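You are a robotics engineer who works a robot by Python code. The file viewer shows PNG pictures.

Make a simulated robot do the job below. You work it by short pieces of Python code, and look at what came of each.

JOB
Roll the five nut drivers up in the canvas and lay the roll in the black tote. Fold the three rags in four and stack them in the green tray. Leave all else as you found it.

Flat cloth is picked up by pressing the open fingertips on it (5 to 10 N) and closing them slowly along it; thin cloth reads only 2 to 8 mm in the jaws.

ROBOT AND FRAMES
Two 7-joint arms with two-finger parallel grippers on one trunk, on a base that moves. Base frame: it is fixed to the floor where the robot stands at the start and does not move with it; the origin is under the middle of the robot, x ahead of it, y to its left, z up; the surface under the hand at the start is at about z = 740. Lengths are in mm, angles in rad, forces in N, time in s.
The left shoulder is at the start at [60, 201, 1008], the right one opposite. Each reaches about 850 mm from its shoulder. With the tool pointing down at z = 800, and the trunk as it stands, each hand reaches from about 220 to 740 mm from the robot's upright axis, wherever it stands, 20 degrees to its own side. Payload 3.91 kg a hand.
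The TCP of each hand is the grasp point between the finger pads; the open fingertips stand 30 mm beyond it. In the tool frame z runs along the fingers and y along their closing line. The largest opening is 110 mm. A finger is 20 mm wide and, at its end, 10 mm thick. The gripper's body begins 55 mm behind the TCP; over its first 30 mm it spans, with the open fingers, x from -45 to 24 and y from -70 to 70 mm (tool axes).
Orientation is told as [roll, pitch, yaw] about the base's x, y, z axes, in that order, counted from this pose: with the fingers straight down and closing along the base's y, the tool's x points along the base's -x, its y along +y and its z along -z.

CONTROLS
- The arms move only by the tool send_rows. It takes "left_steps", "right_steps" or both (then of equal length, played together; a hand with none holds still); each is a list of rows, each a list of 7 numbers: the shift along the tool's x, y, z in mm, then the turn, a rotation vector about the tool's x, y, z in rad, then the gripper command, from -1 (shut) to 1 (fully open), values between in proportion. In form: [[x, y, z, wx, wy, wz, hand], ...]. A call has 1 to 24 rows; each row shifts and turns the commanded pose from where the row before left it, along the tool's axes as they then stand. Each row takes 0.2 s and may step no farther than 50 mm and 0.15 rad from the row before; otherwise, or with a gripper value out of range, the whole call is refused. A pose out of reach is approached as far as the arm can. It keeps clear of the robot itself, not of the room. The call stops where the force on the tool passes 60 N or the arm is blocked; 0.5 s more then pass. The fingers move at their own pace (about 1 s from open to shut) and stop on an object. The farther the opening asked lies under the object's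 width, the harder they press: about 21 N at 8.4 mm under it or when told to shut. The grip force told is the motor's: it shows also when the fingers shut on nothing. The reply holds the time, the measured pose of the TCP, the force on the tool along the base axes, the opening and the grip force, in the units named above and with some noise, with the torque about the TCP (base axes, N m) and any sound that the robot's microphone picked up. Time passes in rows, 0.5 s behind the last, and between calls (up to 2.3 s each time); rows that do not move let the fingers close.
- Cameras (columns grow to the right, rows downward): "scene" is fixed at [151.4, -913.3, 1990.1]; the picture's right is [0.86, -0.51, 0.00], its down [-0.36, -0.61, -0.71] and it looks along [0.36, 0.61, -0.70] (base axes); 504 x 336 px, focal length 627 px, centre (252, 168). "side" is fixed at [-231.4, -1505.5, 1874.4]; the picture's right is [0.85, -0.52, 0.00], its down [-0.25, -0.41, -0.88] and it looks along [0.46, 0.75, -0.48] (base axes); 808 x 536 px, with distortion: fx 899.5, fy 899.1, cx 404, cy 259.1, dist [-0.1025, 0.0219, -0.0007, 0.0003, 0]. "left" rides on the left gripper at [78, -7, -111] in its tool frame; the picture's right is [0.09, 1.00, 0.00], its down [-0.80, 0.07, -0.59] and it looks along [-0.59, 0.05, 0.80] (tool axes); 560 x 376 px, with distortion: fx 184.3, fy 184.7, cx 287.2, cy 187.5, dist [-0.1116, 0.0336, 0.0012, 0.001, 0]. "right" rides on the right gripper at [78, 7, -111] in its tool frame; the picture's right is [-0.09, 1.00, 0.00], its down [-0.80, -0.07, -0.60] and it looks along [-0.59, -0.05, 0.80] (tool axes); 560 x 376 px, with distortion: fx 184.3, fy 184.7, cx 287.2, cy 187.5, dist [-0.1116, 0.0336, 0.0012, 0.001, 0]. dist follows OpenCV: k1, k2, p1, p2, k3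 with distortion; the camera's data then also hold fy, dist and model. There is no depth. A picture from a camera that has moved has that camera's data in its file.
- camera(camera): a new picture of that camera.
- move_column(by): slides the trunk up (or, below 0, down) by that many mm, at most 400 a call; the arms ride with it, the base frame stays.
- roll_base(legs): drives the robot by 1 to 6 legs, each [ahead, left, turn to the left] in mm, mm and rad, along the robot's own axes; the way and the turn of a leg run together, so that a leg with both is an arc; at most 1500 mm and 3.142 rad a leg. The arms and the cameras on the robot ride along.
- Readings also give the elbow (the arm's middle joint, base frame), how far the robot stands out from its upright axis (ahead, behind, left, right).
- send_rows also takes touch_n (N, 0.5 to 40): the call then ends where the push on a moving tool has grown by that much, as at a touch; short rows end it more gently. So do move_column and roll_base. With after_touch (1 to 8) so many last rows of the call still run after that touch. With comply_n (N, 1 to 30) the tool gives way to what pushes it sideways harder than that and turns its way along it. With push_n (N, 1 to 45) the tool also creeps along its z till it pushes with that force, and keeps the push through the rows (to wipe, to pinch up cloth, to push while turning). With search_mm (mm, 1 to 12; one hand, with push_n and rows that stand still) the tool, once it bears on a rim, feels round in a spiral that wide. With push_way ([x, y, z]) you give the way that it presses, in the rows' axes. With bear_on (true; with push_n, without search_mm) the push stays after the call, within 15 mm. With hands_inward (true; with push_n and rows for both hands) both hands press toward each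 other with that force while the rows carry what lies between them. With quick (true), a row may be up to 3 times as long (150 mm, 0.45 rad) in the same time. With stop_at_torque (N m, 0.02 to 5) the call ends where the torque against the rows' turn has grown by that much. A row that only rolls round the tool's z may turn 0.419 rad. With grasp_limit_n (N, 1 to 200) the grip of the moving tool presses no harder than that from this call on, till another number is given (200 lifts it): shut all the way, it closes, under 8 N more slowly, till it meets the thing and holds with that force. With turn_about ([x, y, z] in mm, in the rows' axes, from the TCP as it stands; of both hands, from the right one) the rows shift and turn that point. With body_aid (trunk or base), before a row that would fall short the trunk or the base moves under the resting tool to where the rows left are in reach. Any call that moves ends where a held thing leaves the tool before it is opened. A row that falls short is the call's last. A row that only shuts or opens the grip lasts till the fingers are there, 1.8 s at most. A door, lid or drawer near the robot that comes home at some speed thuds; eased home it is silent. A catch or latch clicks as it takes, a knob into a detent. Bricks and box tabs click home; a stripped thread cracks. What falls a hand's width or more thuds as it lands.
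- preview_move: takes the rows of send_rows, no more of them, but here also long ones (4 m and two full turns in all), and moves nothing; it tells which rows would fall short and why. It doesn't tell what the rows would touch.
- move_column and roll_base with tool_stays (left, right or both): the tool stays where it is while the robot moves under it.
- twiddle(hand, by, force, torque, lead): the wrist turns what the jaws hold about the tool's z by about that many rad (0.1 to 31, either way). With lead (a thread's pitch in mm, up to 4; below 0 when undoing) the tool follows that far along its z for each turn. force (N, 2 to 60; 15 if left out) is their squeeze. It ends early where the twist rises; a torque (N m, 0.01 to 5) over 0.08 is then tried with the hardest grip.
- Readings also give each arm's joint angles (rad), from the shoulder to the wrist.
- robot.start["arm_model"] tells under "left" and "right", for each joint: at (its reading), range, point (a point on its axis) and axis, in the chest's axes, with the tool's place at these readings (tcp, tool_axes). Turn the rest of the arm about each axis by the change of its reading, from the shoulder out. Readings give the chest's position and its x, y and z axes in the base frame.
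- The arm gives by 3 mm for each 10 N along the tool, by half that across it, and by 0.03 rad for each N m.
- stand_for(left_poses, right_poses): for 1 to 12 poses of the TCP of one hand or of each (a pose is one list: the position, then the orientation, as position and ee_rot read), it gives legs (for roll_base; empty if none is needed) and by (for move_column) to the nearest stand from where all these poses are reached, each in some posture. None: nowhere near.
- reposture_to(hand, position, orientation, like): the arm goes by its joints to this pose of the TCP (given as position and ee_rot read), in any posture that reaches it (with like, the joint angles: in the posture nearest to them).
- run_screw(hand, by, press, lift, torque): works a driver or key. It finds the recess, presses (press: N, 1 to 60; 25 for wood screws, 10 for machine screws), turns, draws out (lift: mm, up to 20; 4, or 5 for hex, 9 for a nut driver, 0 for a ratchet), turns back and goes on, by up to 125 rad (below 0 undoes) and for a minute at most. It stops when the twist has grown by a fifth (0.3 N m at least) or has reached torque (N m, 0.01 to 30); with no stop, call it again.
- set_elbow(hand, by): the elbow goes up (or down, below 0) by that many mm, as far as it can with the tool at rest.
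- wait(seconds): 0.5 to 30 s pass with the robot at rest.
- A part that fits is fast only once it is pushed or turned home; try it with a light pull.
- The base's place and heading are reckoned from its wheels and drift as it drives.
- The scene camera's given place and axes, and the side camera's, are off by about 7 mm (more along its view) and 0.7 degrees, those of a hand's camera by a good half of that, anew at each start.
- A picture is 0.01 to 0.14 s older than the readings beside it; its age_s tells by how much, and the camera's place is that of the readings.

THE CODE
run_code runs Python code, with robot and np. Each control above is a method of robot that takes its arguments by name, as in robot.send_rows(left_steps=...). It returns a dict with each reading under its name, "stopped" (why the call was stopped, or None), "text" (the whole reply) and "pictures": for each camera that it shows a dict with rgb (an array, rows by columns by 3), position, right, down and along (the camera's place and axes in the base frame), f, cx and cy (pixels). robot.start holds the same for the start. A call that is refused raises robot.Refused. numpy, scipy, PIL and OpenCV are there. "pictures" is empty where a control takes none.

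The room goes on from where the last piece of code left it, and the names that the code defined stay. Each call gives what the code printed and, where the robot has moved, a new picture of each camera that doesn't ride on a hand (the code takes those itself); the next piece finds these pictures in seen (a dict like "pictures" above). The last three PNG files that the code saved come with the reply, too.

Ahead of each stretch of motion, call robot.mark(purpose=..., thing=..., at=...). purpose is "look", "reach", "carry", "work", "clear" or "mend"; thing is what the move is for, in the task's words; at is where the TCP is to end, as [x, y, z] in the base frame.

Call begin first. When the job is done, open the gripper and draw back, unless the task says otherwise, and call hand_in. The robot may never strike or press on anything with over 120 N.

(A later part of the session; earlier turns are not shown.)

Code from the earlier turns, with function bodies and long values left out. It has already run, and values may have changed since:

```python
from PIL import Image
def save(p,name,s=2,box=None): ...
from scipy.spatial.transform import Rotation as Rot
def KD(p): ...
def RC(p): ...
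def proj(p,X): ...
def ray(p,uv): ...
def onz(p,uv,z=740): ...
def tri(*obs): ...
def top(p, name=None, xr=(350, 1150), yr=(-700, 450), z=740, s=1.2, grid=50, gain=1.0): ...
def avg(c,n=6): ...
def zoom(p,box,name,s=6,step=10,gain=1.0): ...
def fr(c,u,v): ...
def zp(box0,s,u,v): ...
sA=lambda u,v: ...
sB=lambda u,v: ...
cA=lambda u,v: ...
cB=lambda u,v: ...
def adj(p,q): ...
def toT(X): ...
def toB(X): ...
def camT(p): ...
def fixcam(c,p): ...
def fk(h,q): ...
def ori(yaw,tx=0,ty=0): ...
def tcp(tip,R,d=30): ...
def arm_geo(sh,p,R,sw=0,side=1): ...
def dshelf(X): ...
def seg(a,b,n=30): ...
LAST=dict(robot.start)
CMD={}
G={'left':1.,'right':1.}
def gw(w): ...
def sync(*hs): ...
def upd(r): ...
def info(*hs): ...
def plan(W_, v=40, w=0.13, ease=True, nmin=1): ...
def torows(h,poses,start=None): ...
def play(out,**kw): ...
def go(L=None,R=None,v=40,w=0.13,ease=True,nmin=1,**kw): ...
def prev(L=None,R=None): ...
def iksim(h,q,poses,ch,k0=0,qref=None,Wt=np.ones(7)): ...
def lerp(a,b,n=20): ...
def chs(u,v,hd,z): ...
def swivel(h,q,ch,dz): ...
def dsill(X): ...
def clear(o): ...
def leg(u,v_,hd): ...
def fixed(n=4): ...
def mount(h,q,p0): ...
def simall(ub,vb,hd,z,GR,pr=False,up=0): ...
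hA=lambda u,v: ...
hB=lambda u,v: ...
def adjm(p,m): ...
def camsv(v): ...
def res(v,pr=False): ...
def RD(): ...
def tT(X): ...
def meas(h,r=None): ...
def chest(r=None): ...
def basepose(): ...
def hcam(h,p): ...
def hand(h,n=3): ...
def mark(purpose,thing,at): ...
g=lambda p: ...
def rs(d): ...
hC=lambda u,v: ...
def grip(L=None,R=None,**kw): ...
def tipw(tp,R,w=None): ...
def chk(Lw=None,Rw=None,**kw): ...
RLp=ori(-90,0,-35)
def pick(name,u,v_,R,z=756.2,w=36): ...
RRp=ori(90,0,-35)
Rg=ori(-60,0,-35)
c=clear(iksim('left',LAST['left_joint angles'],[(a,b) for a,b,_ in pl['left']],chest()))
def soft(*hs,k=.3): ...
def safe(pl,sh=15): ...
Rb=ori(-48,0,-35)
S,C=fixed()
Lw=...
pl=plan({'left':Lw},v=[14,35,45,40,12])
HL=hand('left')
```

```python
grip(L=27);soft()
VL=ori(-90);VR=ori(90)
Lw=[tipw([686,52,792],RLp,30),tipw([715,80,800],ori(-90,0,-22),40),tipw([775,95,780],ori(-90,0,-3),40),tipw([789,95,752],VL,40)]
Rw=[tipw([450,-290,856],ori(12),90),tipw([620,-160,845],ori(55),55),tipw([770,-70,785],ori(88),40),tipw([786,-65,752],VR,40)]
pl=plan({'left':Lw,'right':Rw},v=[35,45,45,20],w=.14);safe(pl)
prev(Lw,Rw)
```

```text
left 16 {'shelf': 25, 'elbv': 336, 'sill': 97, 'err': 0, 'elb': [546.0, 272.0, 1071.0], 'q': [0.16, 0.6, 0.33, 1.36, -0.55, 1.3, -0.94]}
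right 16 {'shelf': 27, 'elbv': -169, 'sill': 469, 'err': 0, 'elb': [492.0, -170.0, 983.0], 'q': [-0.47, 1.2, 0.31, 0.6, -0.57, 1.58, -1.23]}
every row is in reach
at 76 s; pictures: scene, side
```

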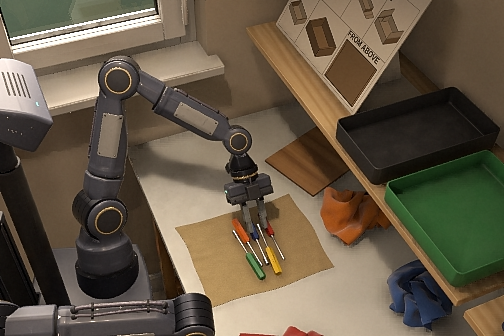

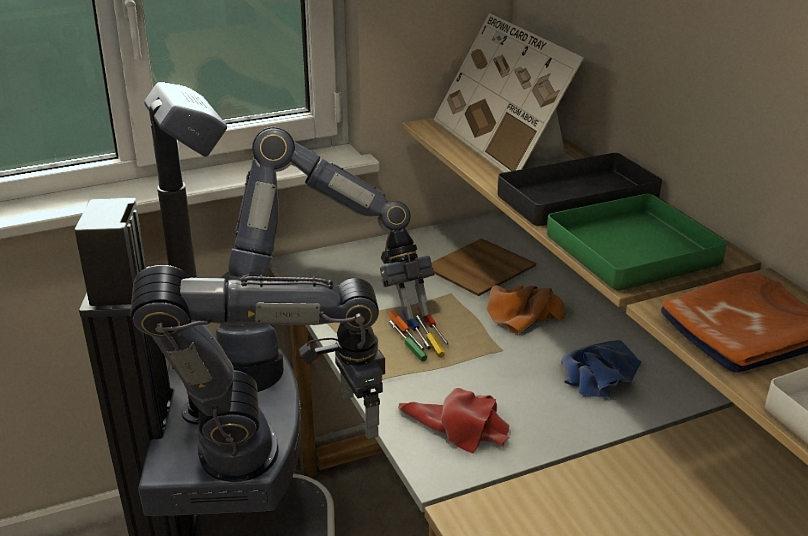

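```python
HL=hand('left');zoom(HL,(140,20,500,230),'a.png',4,gain=1.3)
S,C=fixed();top(C,'b.png',xr=(550,880),yr=(-180,220),z=750,s=2.5,grid=20);top(HL,'c.png',xr=(550,880),yr=(-180,220),z=750,s=2.5,grid=20)
```

```text
at 76 s; pictures: a.png, b.png, c.png
```

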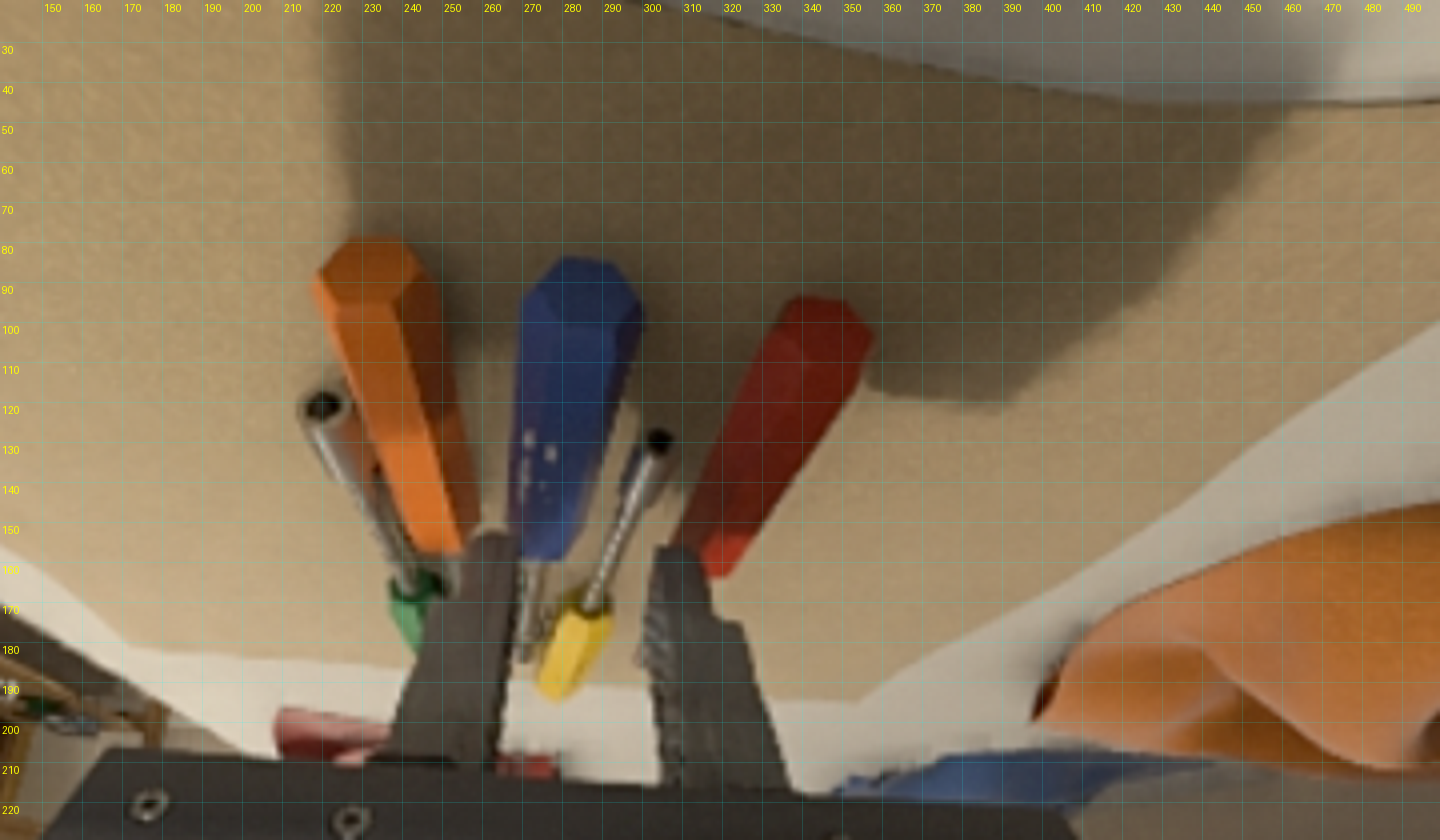

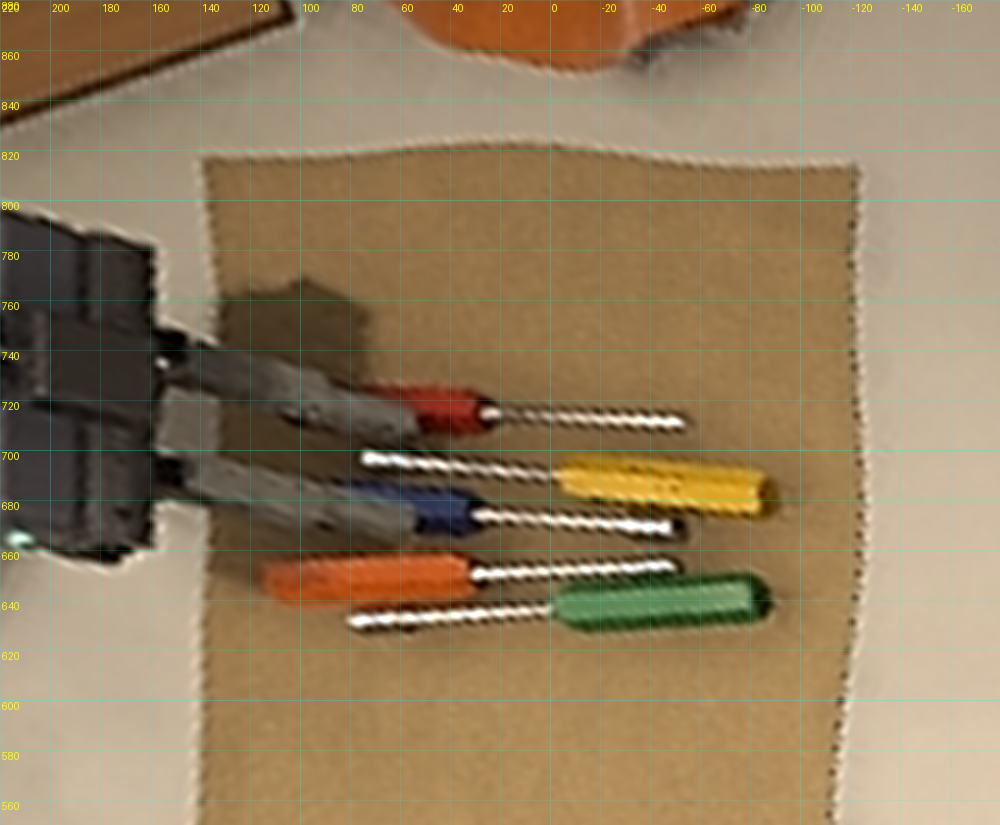

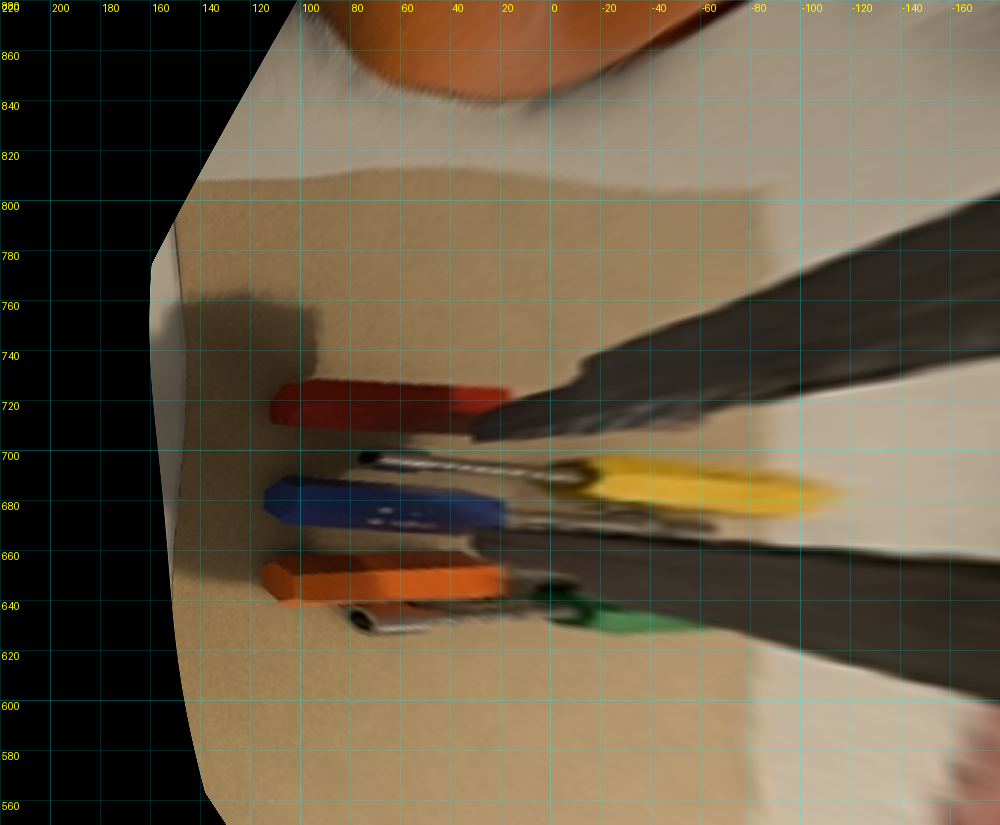

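```python
mark('reach','canvas',tcp([789,95,742],VL));play(pl);info()
HL=hand('left');HR=hand('right')
top(HL,'a.png',xr=(680,880),yr=(-160,200),z=741,s=3,grid=10,gain=1.3);top(HR,'b.png',xr=(680,880),yr=(-160,200),z=741,s=3,grid=10,gain=1.3)
```

```text
left tcp [788.4  94.3 782.6] tip [788.5  94.2 752.6] err [-0.6 -0.7  0.6] 0.3 F [-0.6  0.   0.3] w 38.5 gf 0.1 elb [ 541.  278. 1072.] q [ 0.18  0.59  0.36  1.38 -0.57  1.3  -0.93]
right tcp [784.7 -64.6 783.1] tip [784.7 -64.5 753.1] err [-1.3  0.4  1.1] 0.2 F [-0.1 -0.1  0.2] w 41.1 gf 0.0 elb [ 489. -171.  989.] q [-0.47  1.18  0.3   0.63 -0.56  1.57 -1.22]
t 80.8 stopped None {}
at 81 s; pictures: scene, side, a.png, b.png
```

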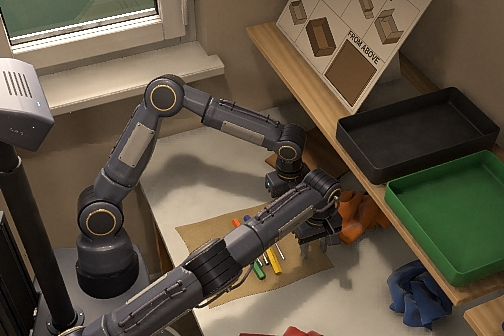

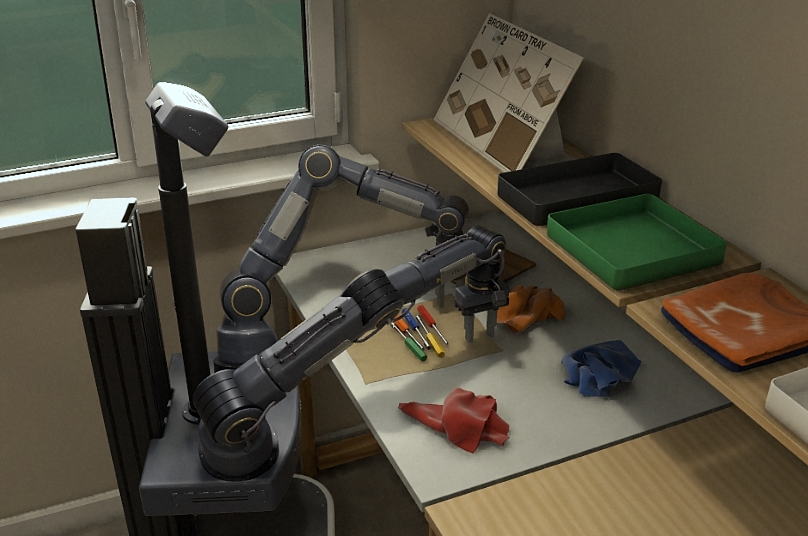

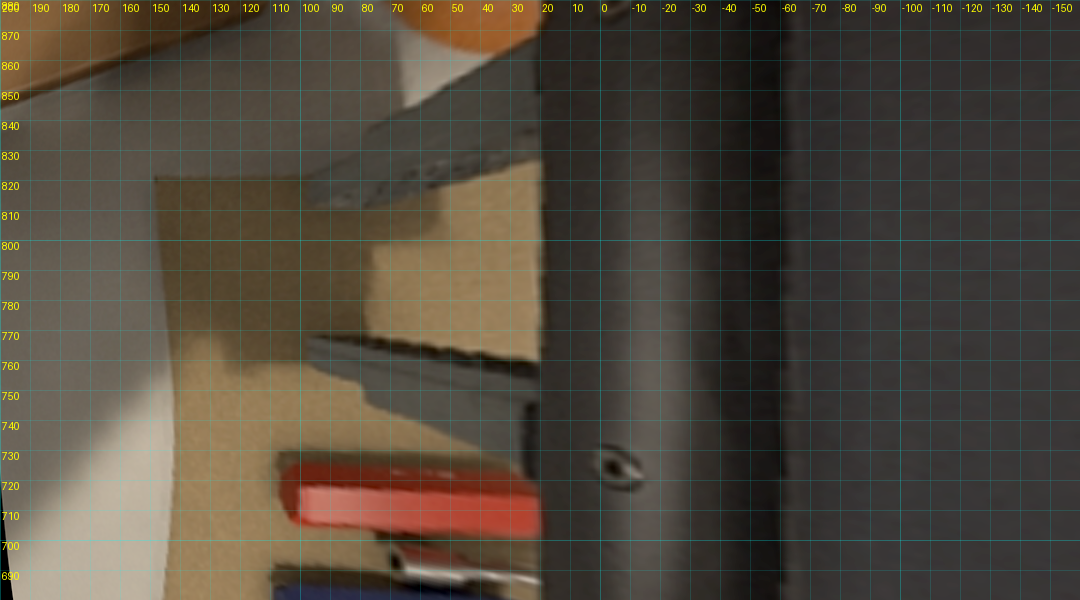

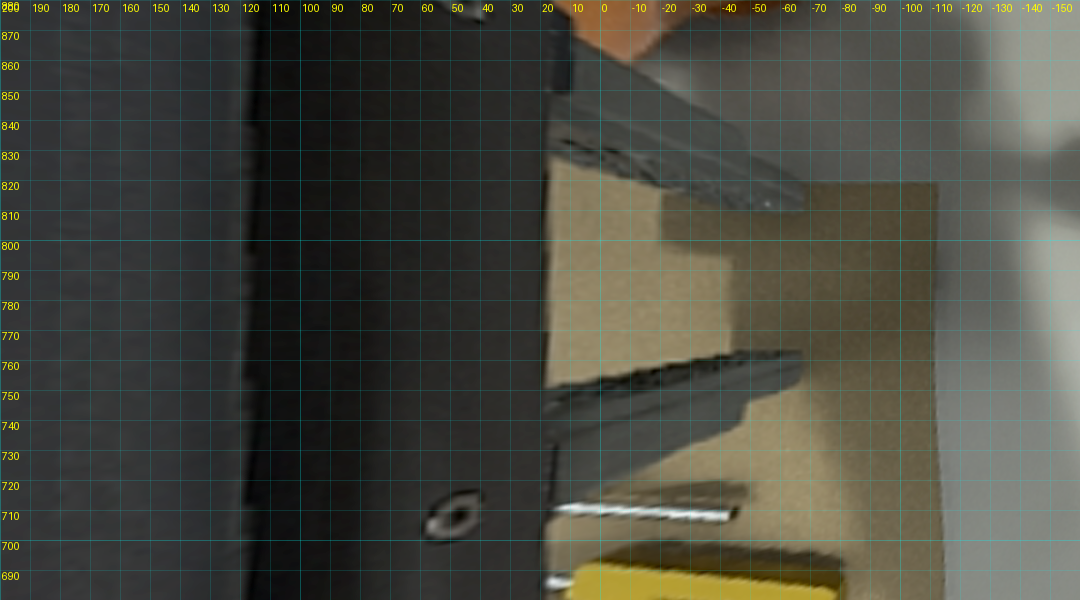

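```python
soft()
def press(hs,dz=6,n=4,f=6):
    r=upd(robot.send_rows(**{h+'_steps':[[0,0,dz,0,0,0,G[h]]]+[[0,0,0,0,0,0,G[h]]]*n for h in hs},push_n=f));soft(*hs);return r
def pinch(hs,shift,f=6,step=5,ex=3):
    # close slowly while pressing; shift: hand -> world vector that the TCP travels meanwhile
    a={};n=int(np.ceil(max((G[h]+1)*55 for h in hs)/step))
    for h in hs:
        w0=(G[h]+1)*55;d=CMD[h][1].T@np.array(shift.get(h,[0,0,0]),float)/n
        a[h+'_steps']=[[float(d[0]),float(d[1]),0,0,0,0,gw(w0*(1-(i+1)/n))] for i in range(n)]+[[0,0,0,0,0,0,-1]]*ex;G[h]=-1.
    r=upd(robot.send_rows(**a,push_n=f));soft(*hs);return r
mark('reach','canvas',tcp([789,95,742],VL))
r=press(['left','right']);info()
mark('work','canvas',tcp([771,95,742],VL))
r=pinch(['left','right'],{'left':[-17,0,0],'right':[-17,0,0]});info();print(r['text'][:300])
def hz(names=('a.png',),box=(150,40,430,230),s=3,gain=1.4):
    global HL,HR
    HL=hand('left');HR=hand('right');A=zoom(HL,box,names[0],s,0,gain);B=zoom(HR,box,names[0],s,0,gain)
    I=Image.new('RGB',(A.width*2,A.height));I.paste(A,(0,0));I.paste(B,(A.width,0));I.save(names[0])
hz();zoom(avg('side'),(340,250,560,400),'b.png',6,0,1.3)
```

```text
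left tcp [788.8  94.3 771.3] tip [788.9  94.1 741.3] err [0. 0. 0.] 0.2 F [-0.9 -0.4  6.9] w 38.5 gf 0.0 elb [ 544.  277. 1069.] q [ 0.18  0.6   0.35  1.4  -0.57  1.26 -0.92]
right tcp [784.9 -64.3 770.4] tip [785.  -64.2 740.4] err [0. 0. 0.] 0.3 F [-0.2  0.4  7.5] w 39.8 gf 0.1 elb [ 489. -173.  987.] q [-0.46  1.18  0.3   0.67 -0.56  1.53 -1.21]
t 82.4 stopped None {}
left tcp [772.6  94.3 771.3] tip [772.8  94.3 741.3] err [0. 0. 0.] 0.1 F [0.7 0.8 6.4] w 7.7 gf 6.6 elb [ 534.  280. 1077.] q [ 0.18  0.56  0.35  1.46 -0.57  1.24 -0.9 ]
right tcp [768.4 -63.9 770.5] tip [768.5 -63.8 740.5] err [0. 0. 0.] 0.2 F [1.2 0.8 5.4] w 7.3 gf 9.2 elb [ 479. -185. 1004.] q [-0.45  1.11  0.3   0.8  -0.56  1.48 -1.18]
t 84.8 stopped None {}
t: 84.8
left_position: [776.2, -2.2, 771.3]
left_ee_rot: [0.005, 0.0, -1.693]
left_force: [0.8, 0.7, 6.4]
left_mean force: [0.87, 0.03, 5.62]
left_ft_torque: [-0.01, -0.02, 0.0]
left_width: 7.7
left_finger_force: 6.6
left_joint angles: [0.178, 0.562, 0.354, 1.464, -0.571, 1.243, -0.895]
left_elbow:
at 85 s; pictures: scene, side, a.png, b.png
```

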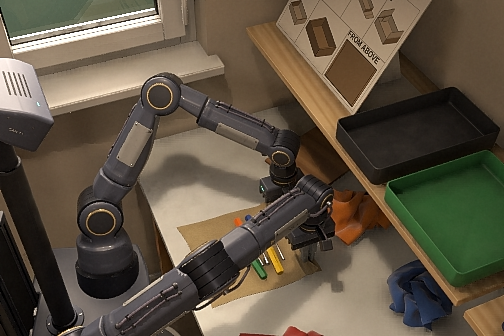

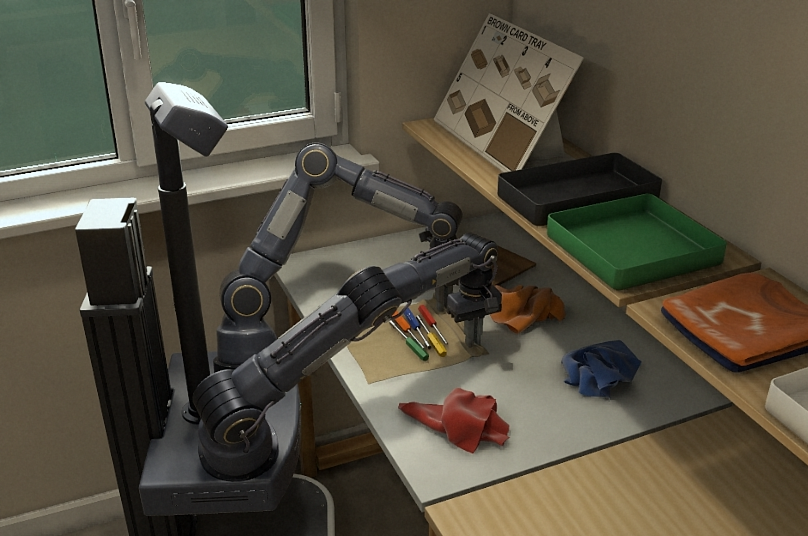

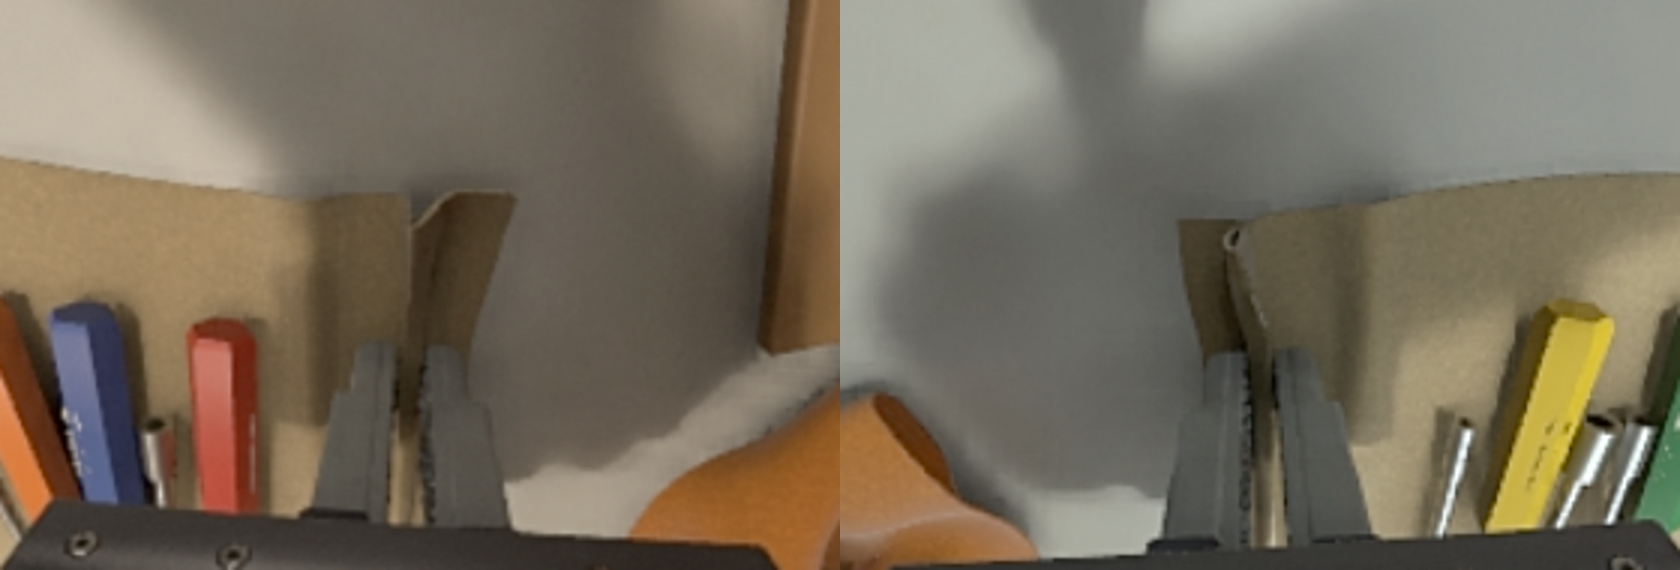

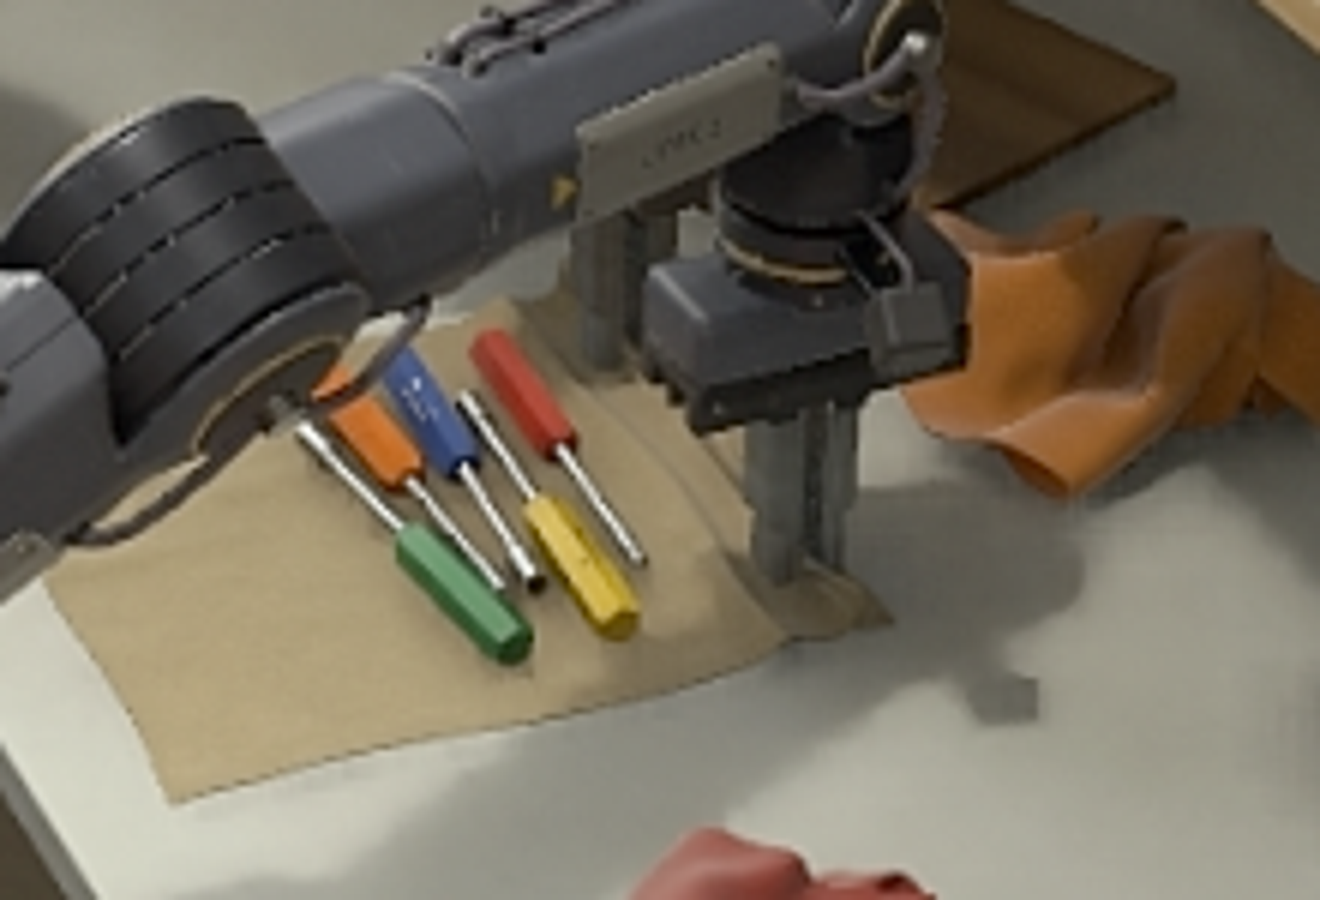

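```python
def lu(R,a): return Rot.from_euler('y',-a,degrees=True).as_matrix()@R   # a>0: hand leans toward the robot
def simroll(ub,vb,hd,z,uc=640,ty=-20,amax=62):
    u0,v0,h0=basepose();z0=LAST['chest position'][2];n=6
    ch=[chs(u0+(ub-u0)*t,v0+(vb-v0)*t,h0+(hd-h0)*t,z0+(z-z0)*t) for t in np.linspace(0,1,n)]
    print('--',ub,vb,hd,z,uc)
    for h,yaw,sg in (('left',-90,1),('right',90,-1)):
        cur=CMD[h];o=iksim(h,LAST[h+'_joint angles'],[cur]*n,ch);e0=max(x[2] for x in o);q=o[-1][0];Q=[]
        for k,(a,vv,t_) in enumerate([(40,80,0),(0,50,ty),(amax,50,ty),(-30,50,ty),(amax,50,ty),(-30,50,ty)]):
            R=lu(ori(yaw,0,t_),a);t=(tcp([uc,15+sg*vv,765],R),R);o=iksim(h,q,lerp(cur,t,14),ch[-1]);q=o[-1][0];cur=t;Q+=o
        qs=np.array([x[0] for x in Q]);c=clear(Q)
        print(h,'e0',round(e0),'err',c['err'],'sill',c['sill'],'elbv',c['elbv'],'min',qs.min(0).round(1),'max',qs.max(0).round(1),'step',abs(np.diff(qs,axis=0)).max().round(2))
for a in [(120,15,0,821),(120,15,0,740),(80,15,0,821),(120,15,0,940),(208,42,-18.7,821)]:simroll(*a)
simroll(120,15,0,821,690);simroll(120,15,0,740,690)
```

```text
-- 120 15 0 821 640
left e0 0 err 0 sill 65 elbv 338 min [-1.2  0.4 -1.1  0.6 -1.4 -0.7 -1.2] max [ 0.1  1.2  0.6  2.3 -0.3  1.8 -0.1] step 0.91
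right e0 0 err 0 sill 445 elbv -49 min [-1.2  0.4 -1.1  0.6 -1.3 -0.7 -1.2] max [ 0.1  1.1  0.6  2.3 -0.2  1.8 -0.1] step 0.9
-- 120 15 0 740 640
left e0 0 err 0 sill 59 elbv 328 min [-0.6  0.2 -0.2  0.1 -2.5  0.1 -1.3] max [ 0.   1.2  0.5  2.2 -0.   2.   0.9] step 1.11
right e0 0 err 9 sill 467 elbv -147 min [-0.7  0.2 -0.4  0.2 -2.6  0.1 -1.3] max [-0.1  1.2  0.3  2.2 -0.   2.   0.9] step 1.17
-- 80 15 0 821 640
left e0 63 err 51 sill 60 elbv 338 min [-1.1  0.5 -1.   0.2 -1.3 -0.7 -1.4] max [ 0.2  1.4  0.6  2.1 -0.3  2.  -0.2] step 0.88
right e0 85 err 116 sill 411 elbv -68 min [-1.1  0.5 -1.   0.  -1.2 -0.7 -1.5] max [ 0.2  1.6  0.6  2.1 -0.3  2.  -0.3] step 0.89
-- 120 15 0 940 640
left e0 0 err 5 sill 73 elbv 354 min [-0.9  0.7 -0.8  0.7 -2.1 -1.1 -1.1] max [ 0.3  1.3  0.7  2.2 -0.2  1.6  0.7] step 0.84
right e0 0 err 0 sill 375 elbv 40 min [-1.2  0.8 -1.1  0.8 -2.4 -1.7 -1.2] max [-0.1  1.3  0.2  2.2 -0.2  1.3  1.5] step 0.75
-- 208 42 -18.7 821 640
left e0 0 err 26 sill 115 elbv 326 min [-0.1 -0.   0.2  1.5 -2.6  0.3 -1.1] max [0.2 0.6 0.4 2.7 0.1 1.4 1.1] step 0.69
right e0 0 err 0 sill 460 elbv -62 min [-1.4  0.4 -1.   0.8 -1.3 -0.7 -1.2] max [-0.   1.1  0.7  2.3 -0.3  1.7 -0.1] step 0.91
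-- 120 15 0 821 690
left e0 0 err 4 sill 58 elbv 338 min [-1.   0.5 -1.   0.4 -1.3 -0.6 -1.2] max [ 0.2  1.3  0.7  2.1 -0.4  2.  -0.2] step 0.88
right e0 0 err 3 sill 465 elbv -72 min [-1.   0.5 -1.   0.4 -1.2 -0.6 -1.2] max [ 0.2  1.3  0.7  2.1 -0.3  2.  -0.3] step 0.88
-- 120 15 0 740 690
left e0 0 err 117 sill 57 elbv 326 min [-1.2  0.3 -1.1  0.  -2.4 -0.4 -1.3] max [ 0.   1.4  0.6  2.  -0.3  2.   0.7] step 0.92
right e0 0 err 117 sill 441 elbv -122 min [-1.2  0.3 -1.1  0.  -1.3 -0.4 -1.3] max [ 0.   1.4  0.5  2.  -0.2  2.  -0.2] step 0.85
at 85 s; pictures: none, as the robot has not moved
```

```python
for a in [(130,15,0,821,640,-35),(130,15,0,821,640,-40),(130,15,0,821,640,-5),(150,15,0,821,660,-35),(130,15,0,900,640,-35),(130,15,0,760,640,-35)]:print(a[-1]);simroll(*a)
```

```text
-35
-- 130 15 0 821 640
left e0 0 err 0 sill -4 elbv 403 min [-0.3  0.4  0.2  0.7 -1.4 -0.5 -1.6] max [ 0.5  1.1  0.9  2.2 -0.1  1.6 -0.1] step 0.21
right e0 0 err 0 sill 467 elbv -185 min [-0.5  0.4 -0.1  0.7 -1.3 -0.4 -1.9] max [ 0.5  1.1  0.7  2.2  0.1  1.6 -0.1] step 0.18
-40
-- 130 15 0 821 640
left e0 0 err 0 sill -9 elbv 422 min [-0.3  0.4  0.2  0.7 -1.4 -0.4 -1.8] max [ 0.7  1.1  0.9  2.2 -0.   1.6 -0.1] step 0.18
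right e0 0 err 0 sill 467 elbv -185 min [-0.5  0.4 -0.1  0.7 -1.3 -0.3 -2.1] max [ 0.8  1.1  1.   2.2  0.2  1.5 -0.1] step 0.17
-5
-- 130 15 0 821 640
left e0 0 err 0 sill 119 elbv 289 min [-0.8  0.4 -0.3  0.7 -2.4  0.4 -1.1] max [-0.1  1.1  0.4  2.2 -0.2  1.9  1. ] step 0.52
right e0 0 err 0 sill 458 elbv -141 min [-1.1  0.4 -0.7  0.7 -2.4  0.2 -1.2] max [-0.2  1.1  0.2  2.2 -0.1  1.9  1.1] step 0.76
-35
-- 150 15 0 821 660
left e0 0 err 0 sill -7 elbv 405 min [-0.3  0.4  0.2  0.8 -1.4 -0.5 -1.6] max [ 0.5  1.   0.9  2.2 -0.1  1.6 -0.1] step 0.21
right e0 0 err 0 sill 467 elbv -197 min [-0.5  0.4 -0.1  0.9 -1.3 -0.4 -1.8] max [ 0.5  1.   0.7  2.2  0.1  1.6 -0.1] step 0.18
-35
-- 130 15 0 900 640
left e0 0 err 0 sill -36 elbv 438 min [-0.5  0.6 -0.1  0.8 -1.8 -0.8 -1.6] max [ 0.6  1.2  1.1  2.2 -0.3  1.5  0.4] step 0.48
right e0 0 err 0 sill 467 elbv -129 min [-0.9  0.6 -0.6  0.8 -1.8 -0.8 -1.6] max [ 0.6  1.1  0.9  2.2 -0.2  1.5  0.6] step 0.4
-35
-- 130 15 0 760 640
left e0 0 err 0 sill 9 elbv 386 min [-0.3  0.3  0.3  0.5 -1.2 -0.2 -1.8] max [ 0.6  1.1  0.8  2.2  0.   1.7 -0.3] step 0.22
right e0 0 err 0 sill 467 elbv -171 min [-0.5  0.3  0.1  0.5 -1.1 -0.2 -2.2] max [ 0.7  1.1  1.   2.2  0.4  1.7 -0.4] step 0.27
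at 85 s; pictures: none, as the robot has not moved
```

```python
simroll(140,-35,0,821,640,-35)
def both(pts,vl=94,vr=-64,ty=0):
    # pts: (u,z,lean,width)
    return [tipw([u,vl,z],lu(ori(-90,0,ty),a),w) for u,z,a,w in pts],[tipw([u,vr,z],lu(ori(90,0,ty),a),w) for u,z,a,w in pts]
Lw,Rw=both([(767,760,3,None),(742,782,12,None),(700,783,22,None),(665,780,28,None)])
pl=plan({'left':Lw,'right':Rw},v=12,w=.08);safe(pl)
mark('work','canvas',Lw[-1][0]);play(pl);info()
hz(box=(110,30,470,230),s=2)
zoom(avg('side'),(340,250,560,400),'b.png',6,0,1.3)
```

```text
-- 140 -35 0 821 640
left e0 0 err 0 sill -11 elbv 408 min [-0.2  0.3  0.2  0.8 -1.4 -0.3 -2.1] max [ 0.9  1.   1.   2.3  0.   1.6 -0.2] step 0.18
right e0 0 err 0 sill 467 elbv -207 min [-0.7  0.4 -0.1  0.7 -1.3 -0.6 -1.5] max [ 0.3  1.1  0.9  2.3 -0.1  1.5 -0. ] step 0.26
left 13 {'shelf': 51, 'elbv': 316, 'sill': 119, 'err': 0, 'elb': [393.0, 316.0, 1135.0], 'q': [0.0, 0.08, 0.39, 2.16, -0.94, 0.85, -0.32]}
right 13 {'shelf': 53, 'elbv': -185, 'sill': 467, 'err': 0, 'elb': [329.0, -231.0, 1123.0], 'q': [-0.53, 0.52, 0.22, 1.79, -0.83, 0.76, -0.68]}
left tcp [650.1  93.7 803.7] tip [664.1  93.8 777.2] err [-0.8 -0.3 -2.8] 0.2 F [1.  0.1 0.4] w 7.5 gf 6.0 elb [ 389.  316. 1135.] q [-0.01  0.08  0.38  2.17 -0.94  0.84 -0.31]
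right tcp [650.4 -64.9 803.2] tip [664.3 -65.  776.7] err [-0.6 -0.9 -3.3] 0.3 F [0.3 0.3 0. ] w 7.5 gf 9.1 elb [ 328. -231. 1124.] q [-0.54  0.52  0.21  1.8  -0.83  0.76 -0.68]
t 88.0 stopped None {}
at 88 s; pictures: scene, side, a.png, b.png
```

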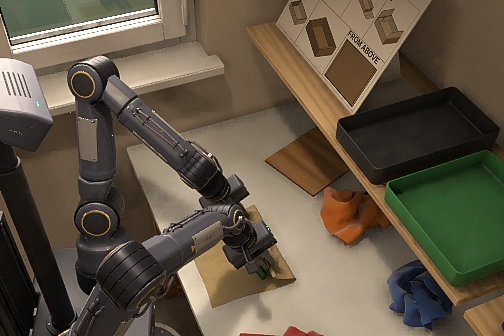

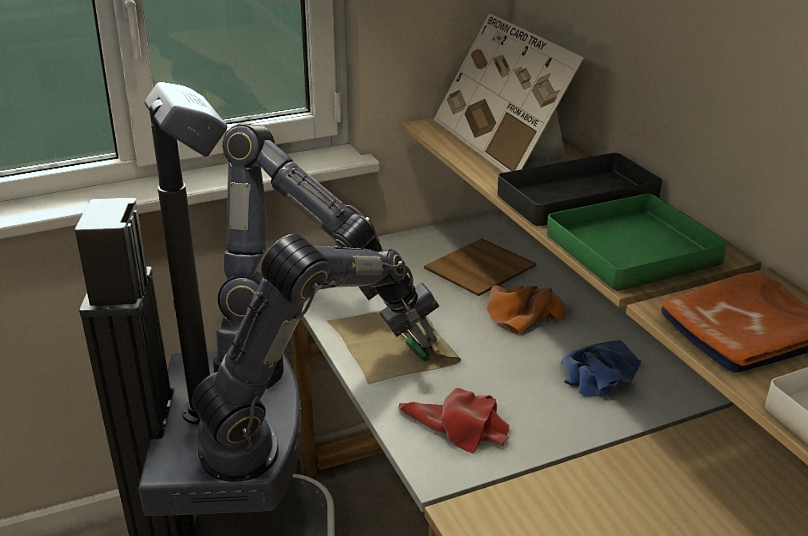

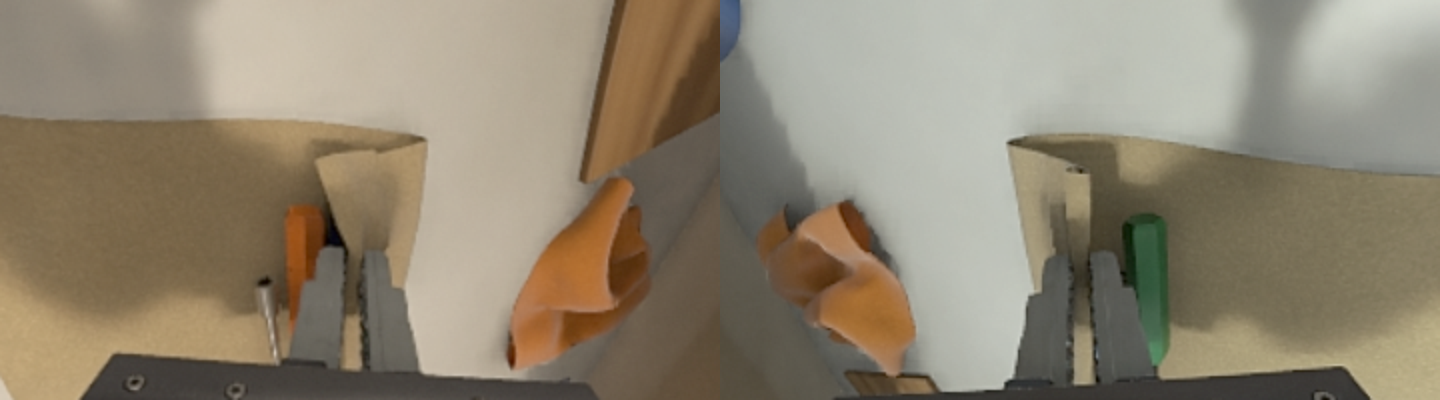

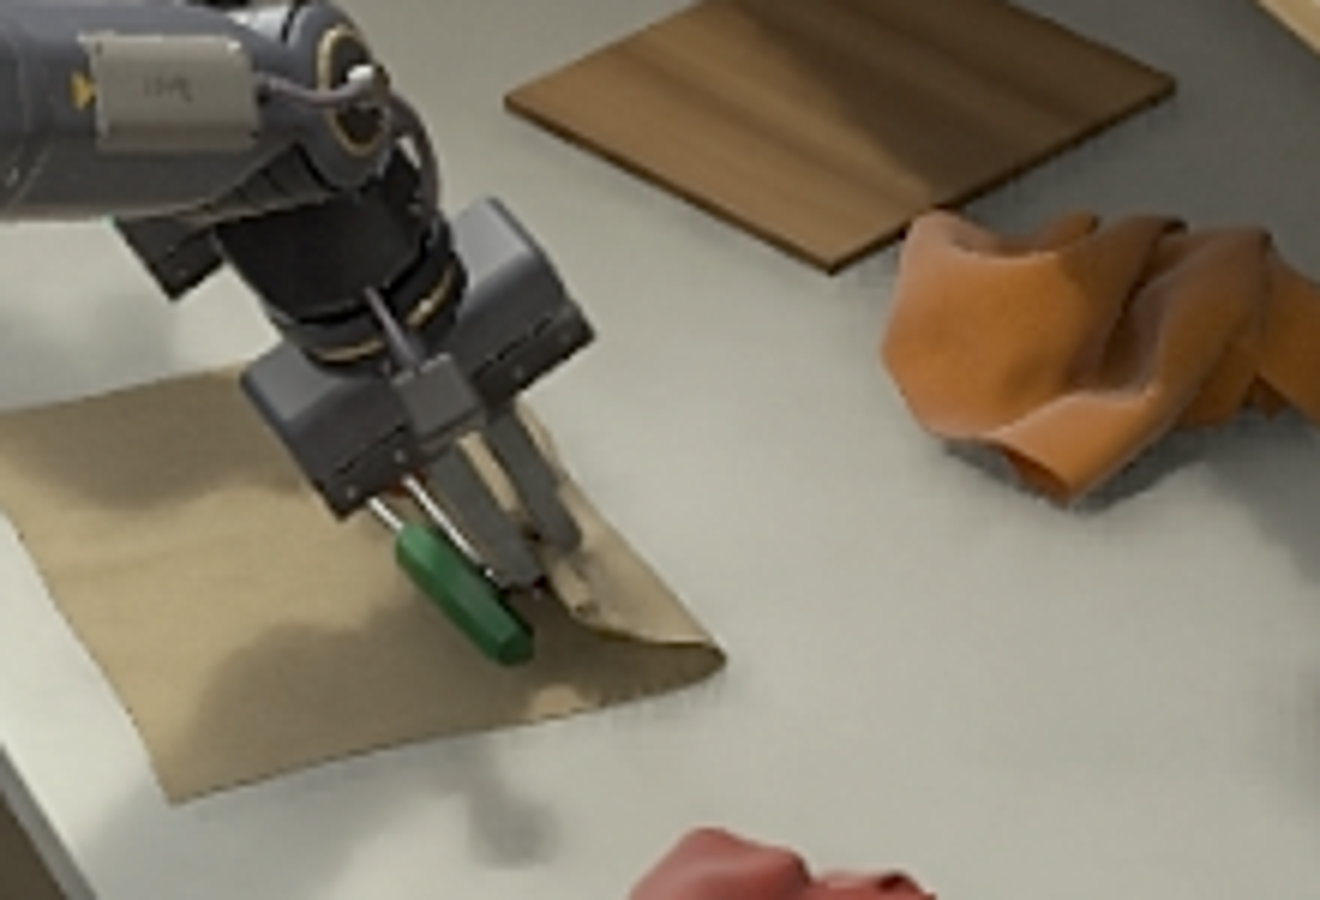

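```python
soft()
Lw,Rw=both([(628,775,34,None)])
pl=plan({'left':Lw,'right':Rw},v=10,w=.08);safe(pl)
mark('work','canvas',Lw[-1][0]);play(pl);info()
hz(box=(110,30,470,230),s=2)
zoom(avg('side'),(340,250,560,400),'b.png',6,0,1.3)
for a in [(130,-35,0,821,640,-28,55),(130,-35,0,821,640,-24,55),(130,-20,0,821,640,-30,55),(130,-35,0,770,640,-30,55)]:print(a[-2]);simroll(*a)
```

```text
left 5 {'shelf': 255, 'elbv': 324, 'sill': 114, 'err': 0, 'elb': [368.0, 324.0, 1136.0], 'q': [-0.07, 0.01, 0.43, 2.33, -1.09, 0.83, -0.06]}
right 5 {'shelf': 255, 'elbv': -229, 'sill': 467, 'err': 0, 'elb': [291.0, -229.0, 1137.0], 'q': [-0.63, 0.42, 0.14, 2.0, -1.01, 0.62, -0.43]}
left tcp [611.4  94.4 800. ] tip [628.3  94.4 775.2] err [0.2 0.4 0.1] 0.3 F [1.2 0.2 0.2] w 7.3 gf 5.9 elb [ 362.  325. 1136.] q [-0.08  0.    0.43  2.34 -1.09  0.83 -0.06]
right tcp [610.9 -64.  799.8] tip [627.6 -64.  774.9] err [-0.3 -0.  -0.1] 0.2 F [ 0.3  0.4 -0.1] w 7.5 gf 9.3 elb [ 291. -229. 1137.] q [-0.64  0.41  0.14  2.01 -1.01  0.63 -0.43]
t 89.4 stopped None {}
-28
-- 130 -35 0 821 640
left e0 0 err 0 sill 9 elbv 381 min [-0.1  0.3  0.2  1.  -1.4 -0.3 -1.4] max [ 0.7  1.   1.1  2.2 -0.3  1.7 -0.2] step 0.47
right e0 0 err 0 sill 467 elbv -184 min [-1.   0.4 -0.8  1.  -1.3 -0.5 -1.1] max [ 0.3  1.1  0.9  2.2 -0.2  1.6 -0.1] step 0.7
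-24
-- 130 -35 0 821 640
left e0 0 err 0 sill 30 elbv 362 min [-0.5  0.3 -0.4  1.  -1.4 -0.4 -1.2] max [ 0.6  1.   1.   2.2 -0.4  1.8 -0.2] step 0.9
right e0 0 err 0 sill 467 elbv -115 min [-1.2  0.4 -1.   0.9 -1.4 -0.5 -1.1] max [ 0.1  1.1  0.7  2.2 -0.2  1.7 -0. ] step 0.77
-30
-- 130 -20 0 821 640
left e0 0 err 0 sill -13 elbv 400 min [-0.1  0.3  0.2  1.  -1.4 -0.3 -1.4] max [ 0.7  1.1  1.1  2.2 -0.3  1.7 -0.1] step 0.5
right e0 0 err 0 sill 467 elbv -236 min [-0.7  0.4 -0.4  1.  -1.3 -0.4 -1.3] max [ 0.3  1.1  0.9  2.2 -0.2  1.6 -0.1] step 0.49
-30
-- 130 -35 0 770 640
left e0 0 err 0 sill 53 elbv 343 min [-0.1  0.2  0.4  1.  -1.2 -0.1 -1.9] max [ 0.8  0.9  1.   2.2 -0.   1.8 -0.4] step 0.16
right e0 0 err 0 sill 467 elbv -258 min [-0.8  0.3 -0.5  0.9 -1.1 -0.3 -1.2] max [ 0.2  1.   0.8  2.1 -0.1  1.7 -0.3] step 0.62
at 90 s; pictures: scene, side, a.png, b.png
```

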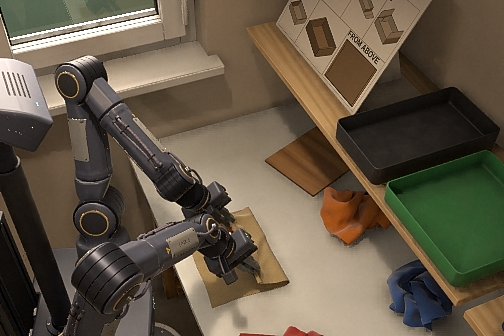

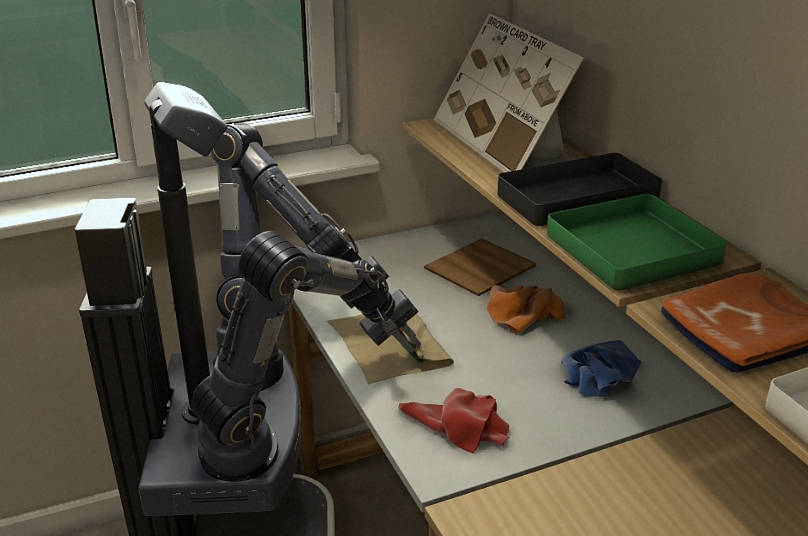

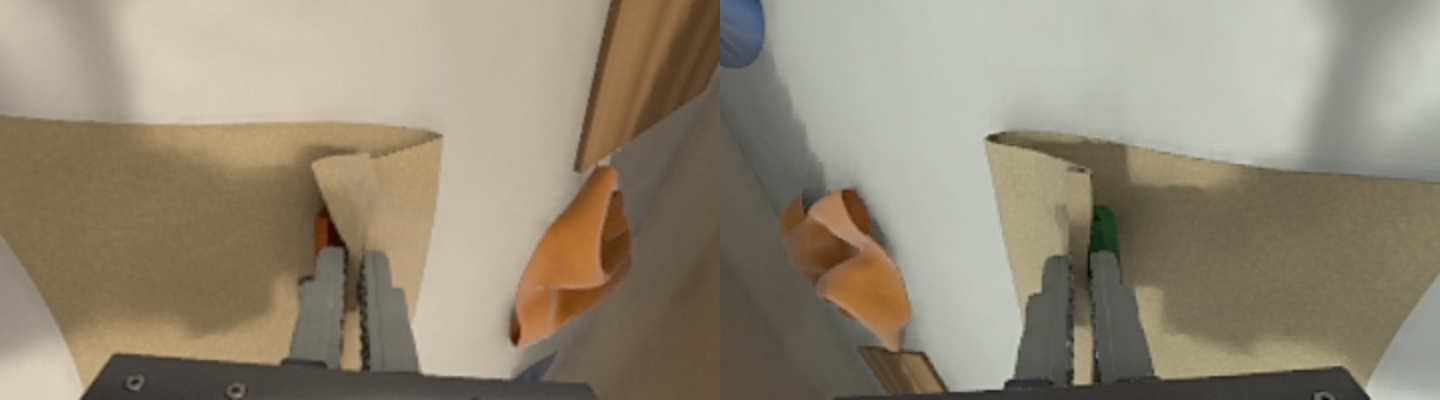

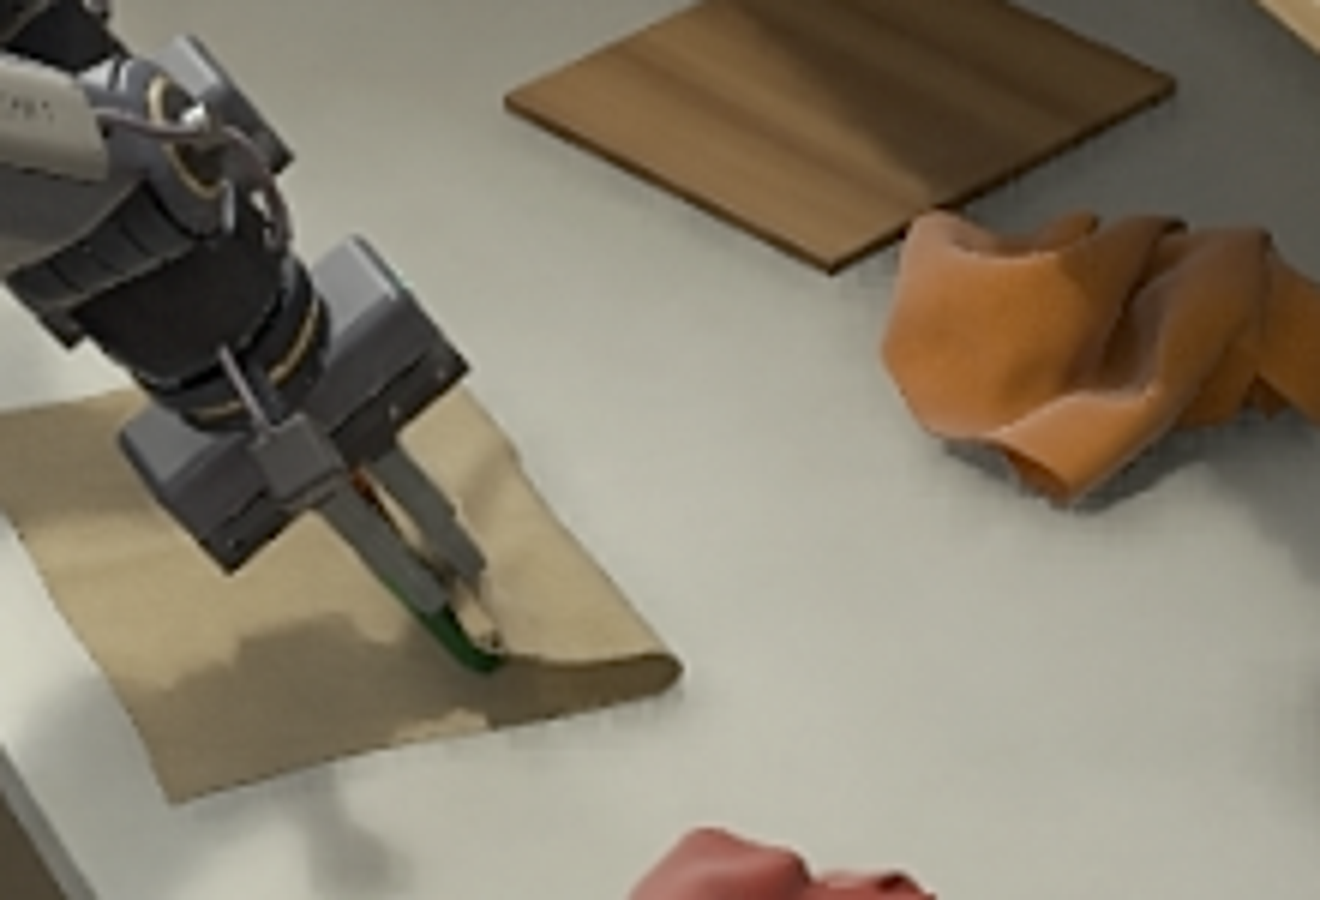

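```python
top(HL,'a.png',xr=(540,760),yr=(-20,200),z=751,s=4,grid=10,gain=1.4);top(HR,'b.png',xr=(540,760),yr=(-180,40),z=751,s=4,grid=10,gain=1.4)
for a in [(130,-25,0,775,640,-32,58),(130,-25,0,775,640,-38,58)]:print(a[-2]);simroll(*a)
```

```text
-32
-- 130 -25 0 775 640
left e0 0 err 0 sill 34 elbv 362 min [-0.1  0.3  0.4  1.  -1.2 -0.1 -1.8] max [ 0.8  0.9  1.   2.2 -0.   1.7 -0.4] step 0.17
right e0 0 err 0 sill 467 elbv -263 min [-0.6  0.3 -0.2  1.  -1.1 -0.3 -1.4] max [ 0.3  1.   0.8  2.2 -0.   1.7 -0.3] step 0.39
-38
-- 130 -25 0 775 640
left e0 0 err 0 sill -26 elbv 408 min [-0.1  0.3  0.4  1.  -1.2 -0.1 -2.1] max [ 1.   0.9  1.2  2.2  0.1  1.7 -0.4] step 0.14
right e0 0 err 0 sill 467 elbv -263 min [-0.6  0.4  0.   1.  -1.1 -0.2 -1.8] max [ 0.4  0.9  0.7  2.2  0.2  1.6 -0.3] step 0.16
at 90 s; pictures: a.png, b.png
```

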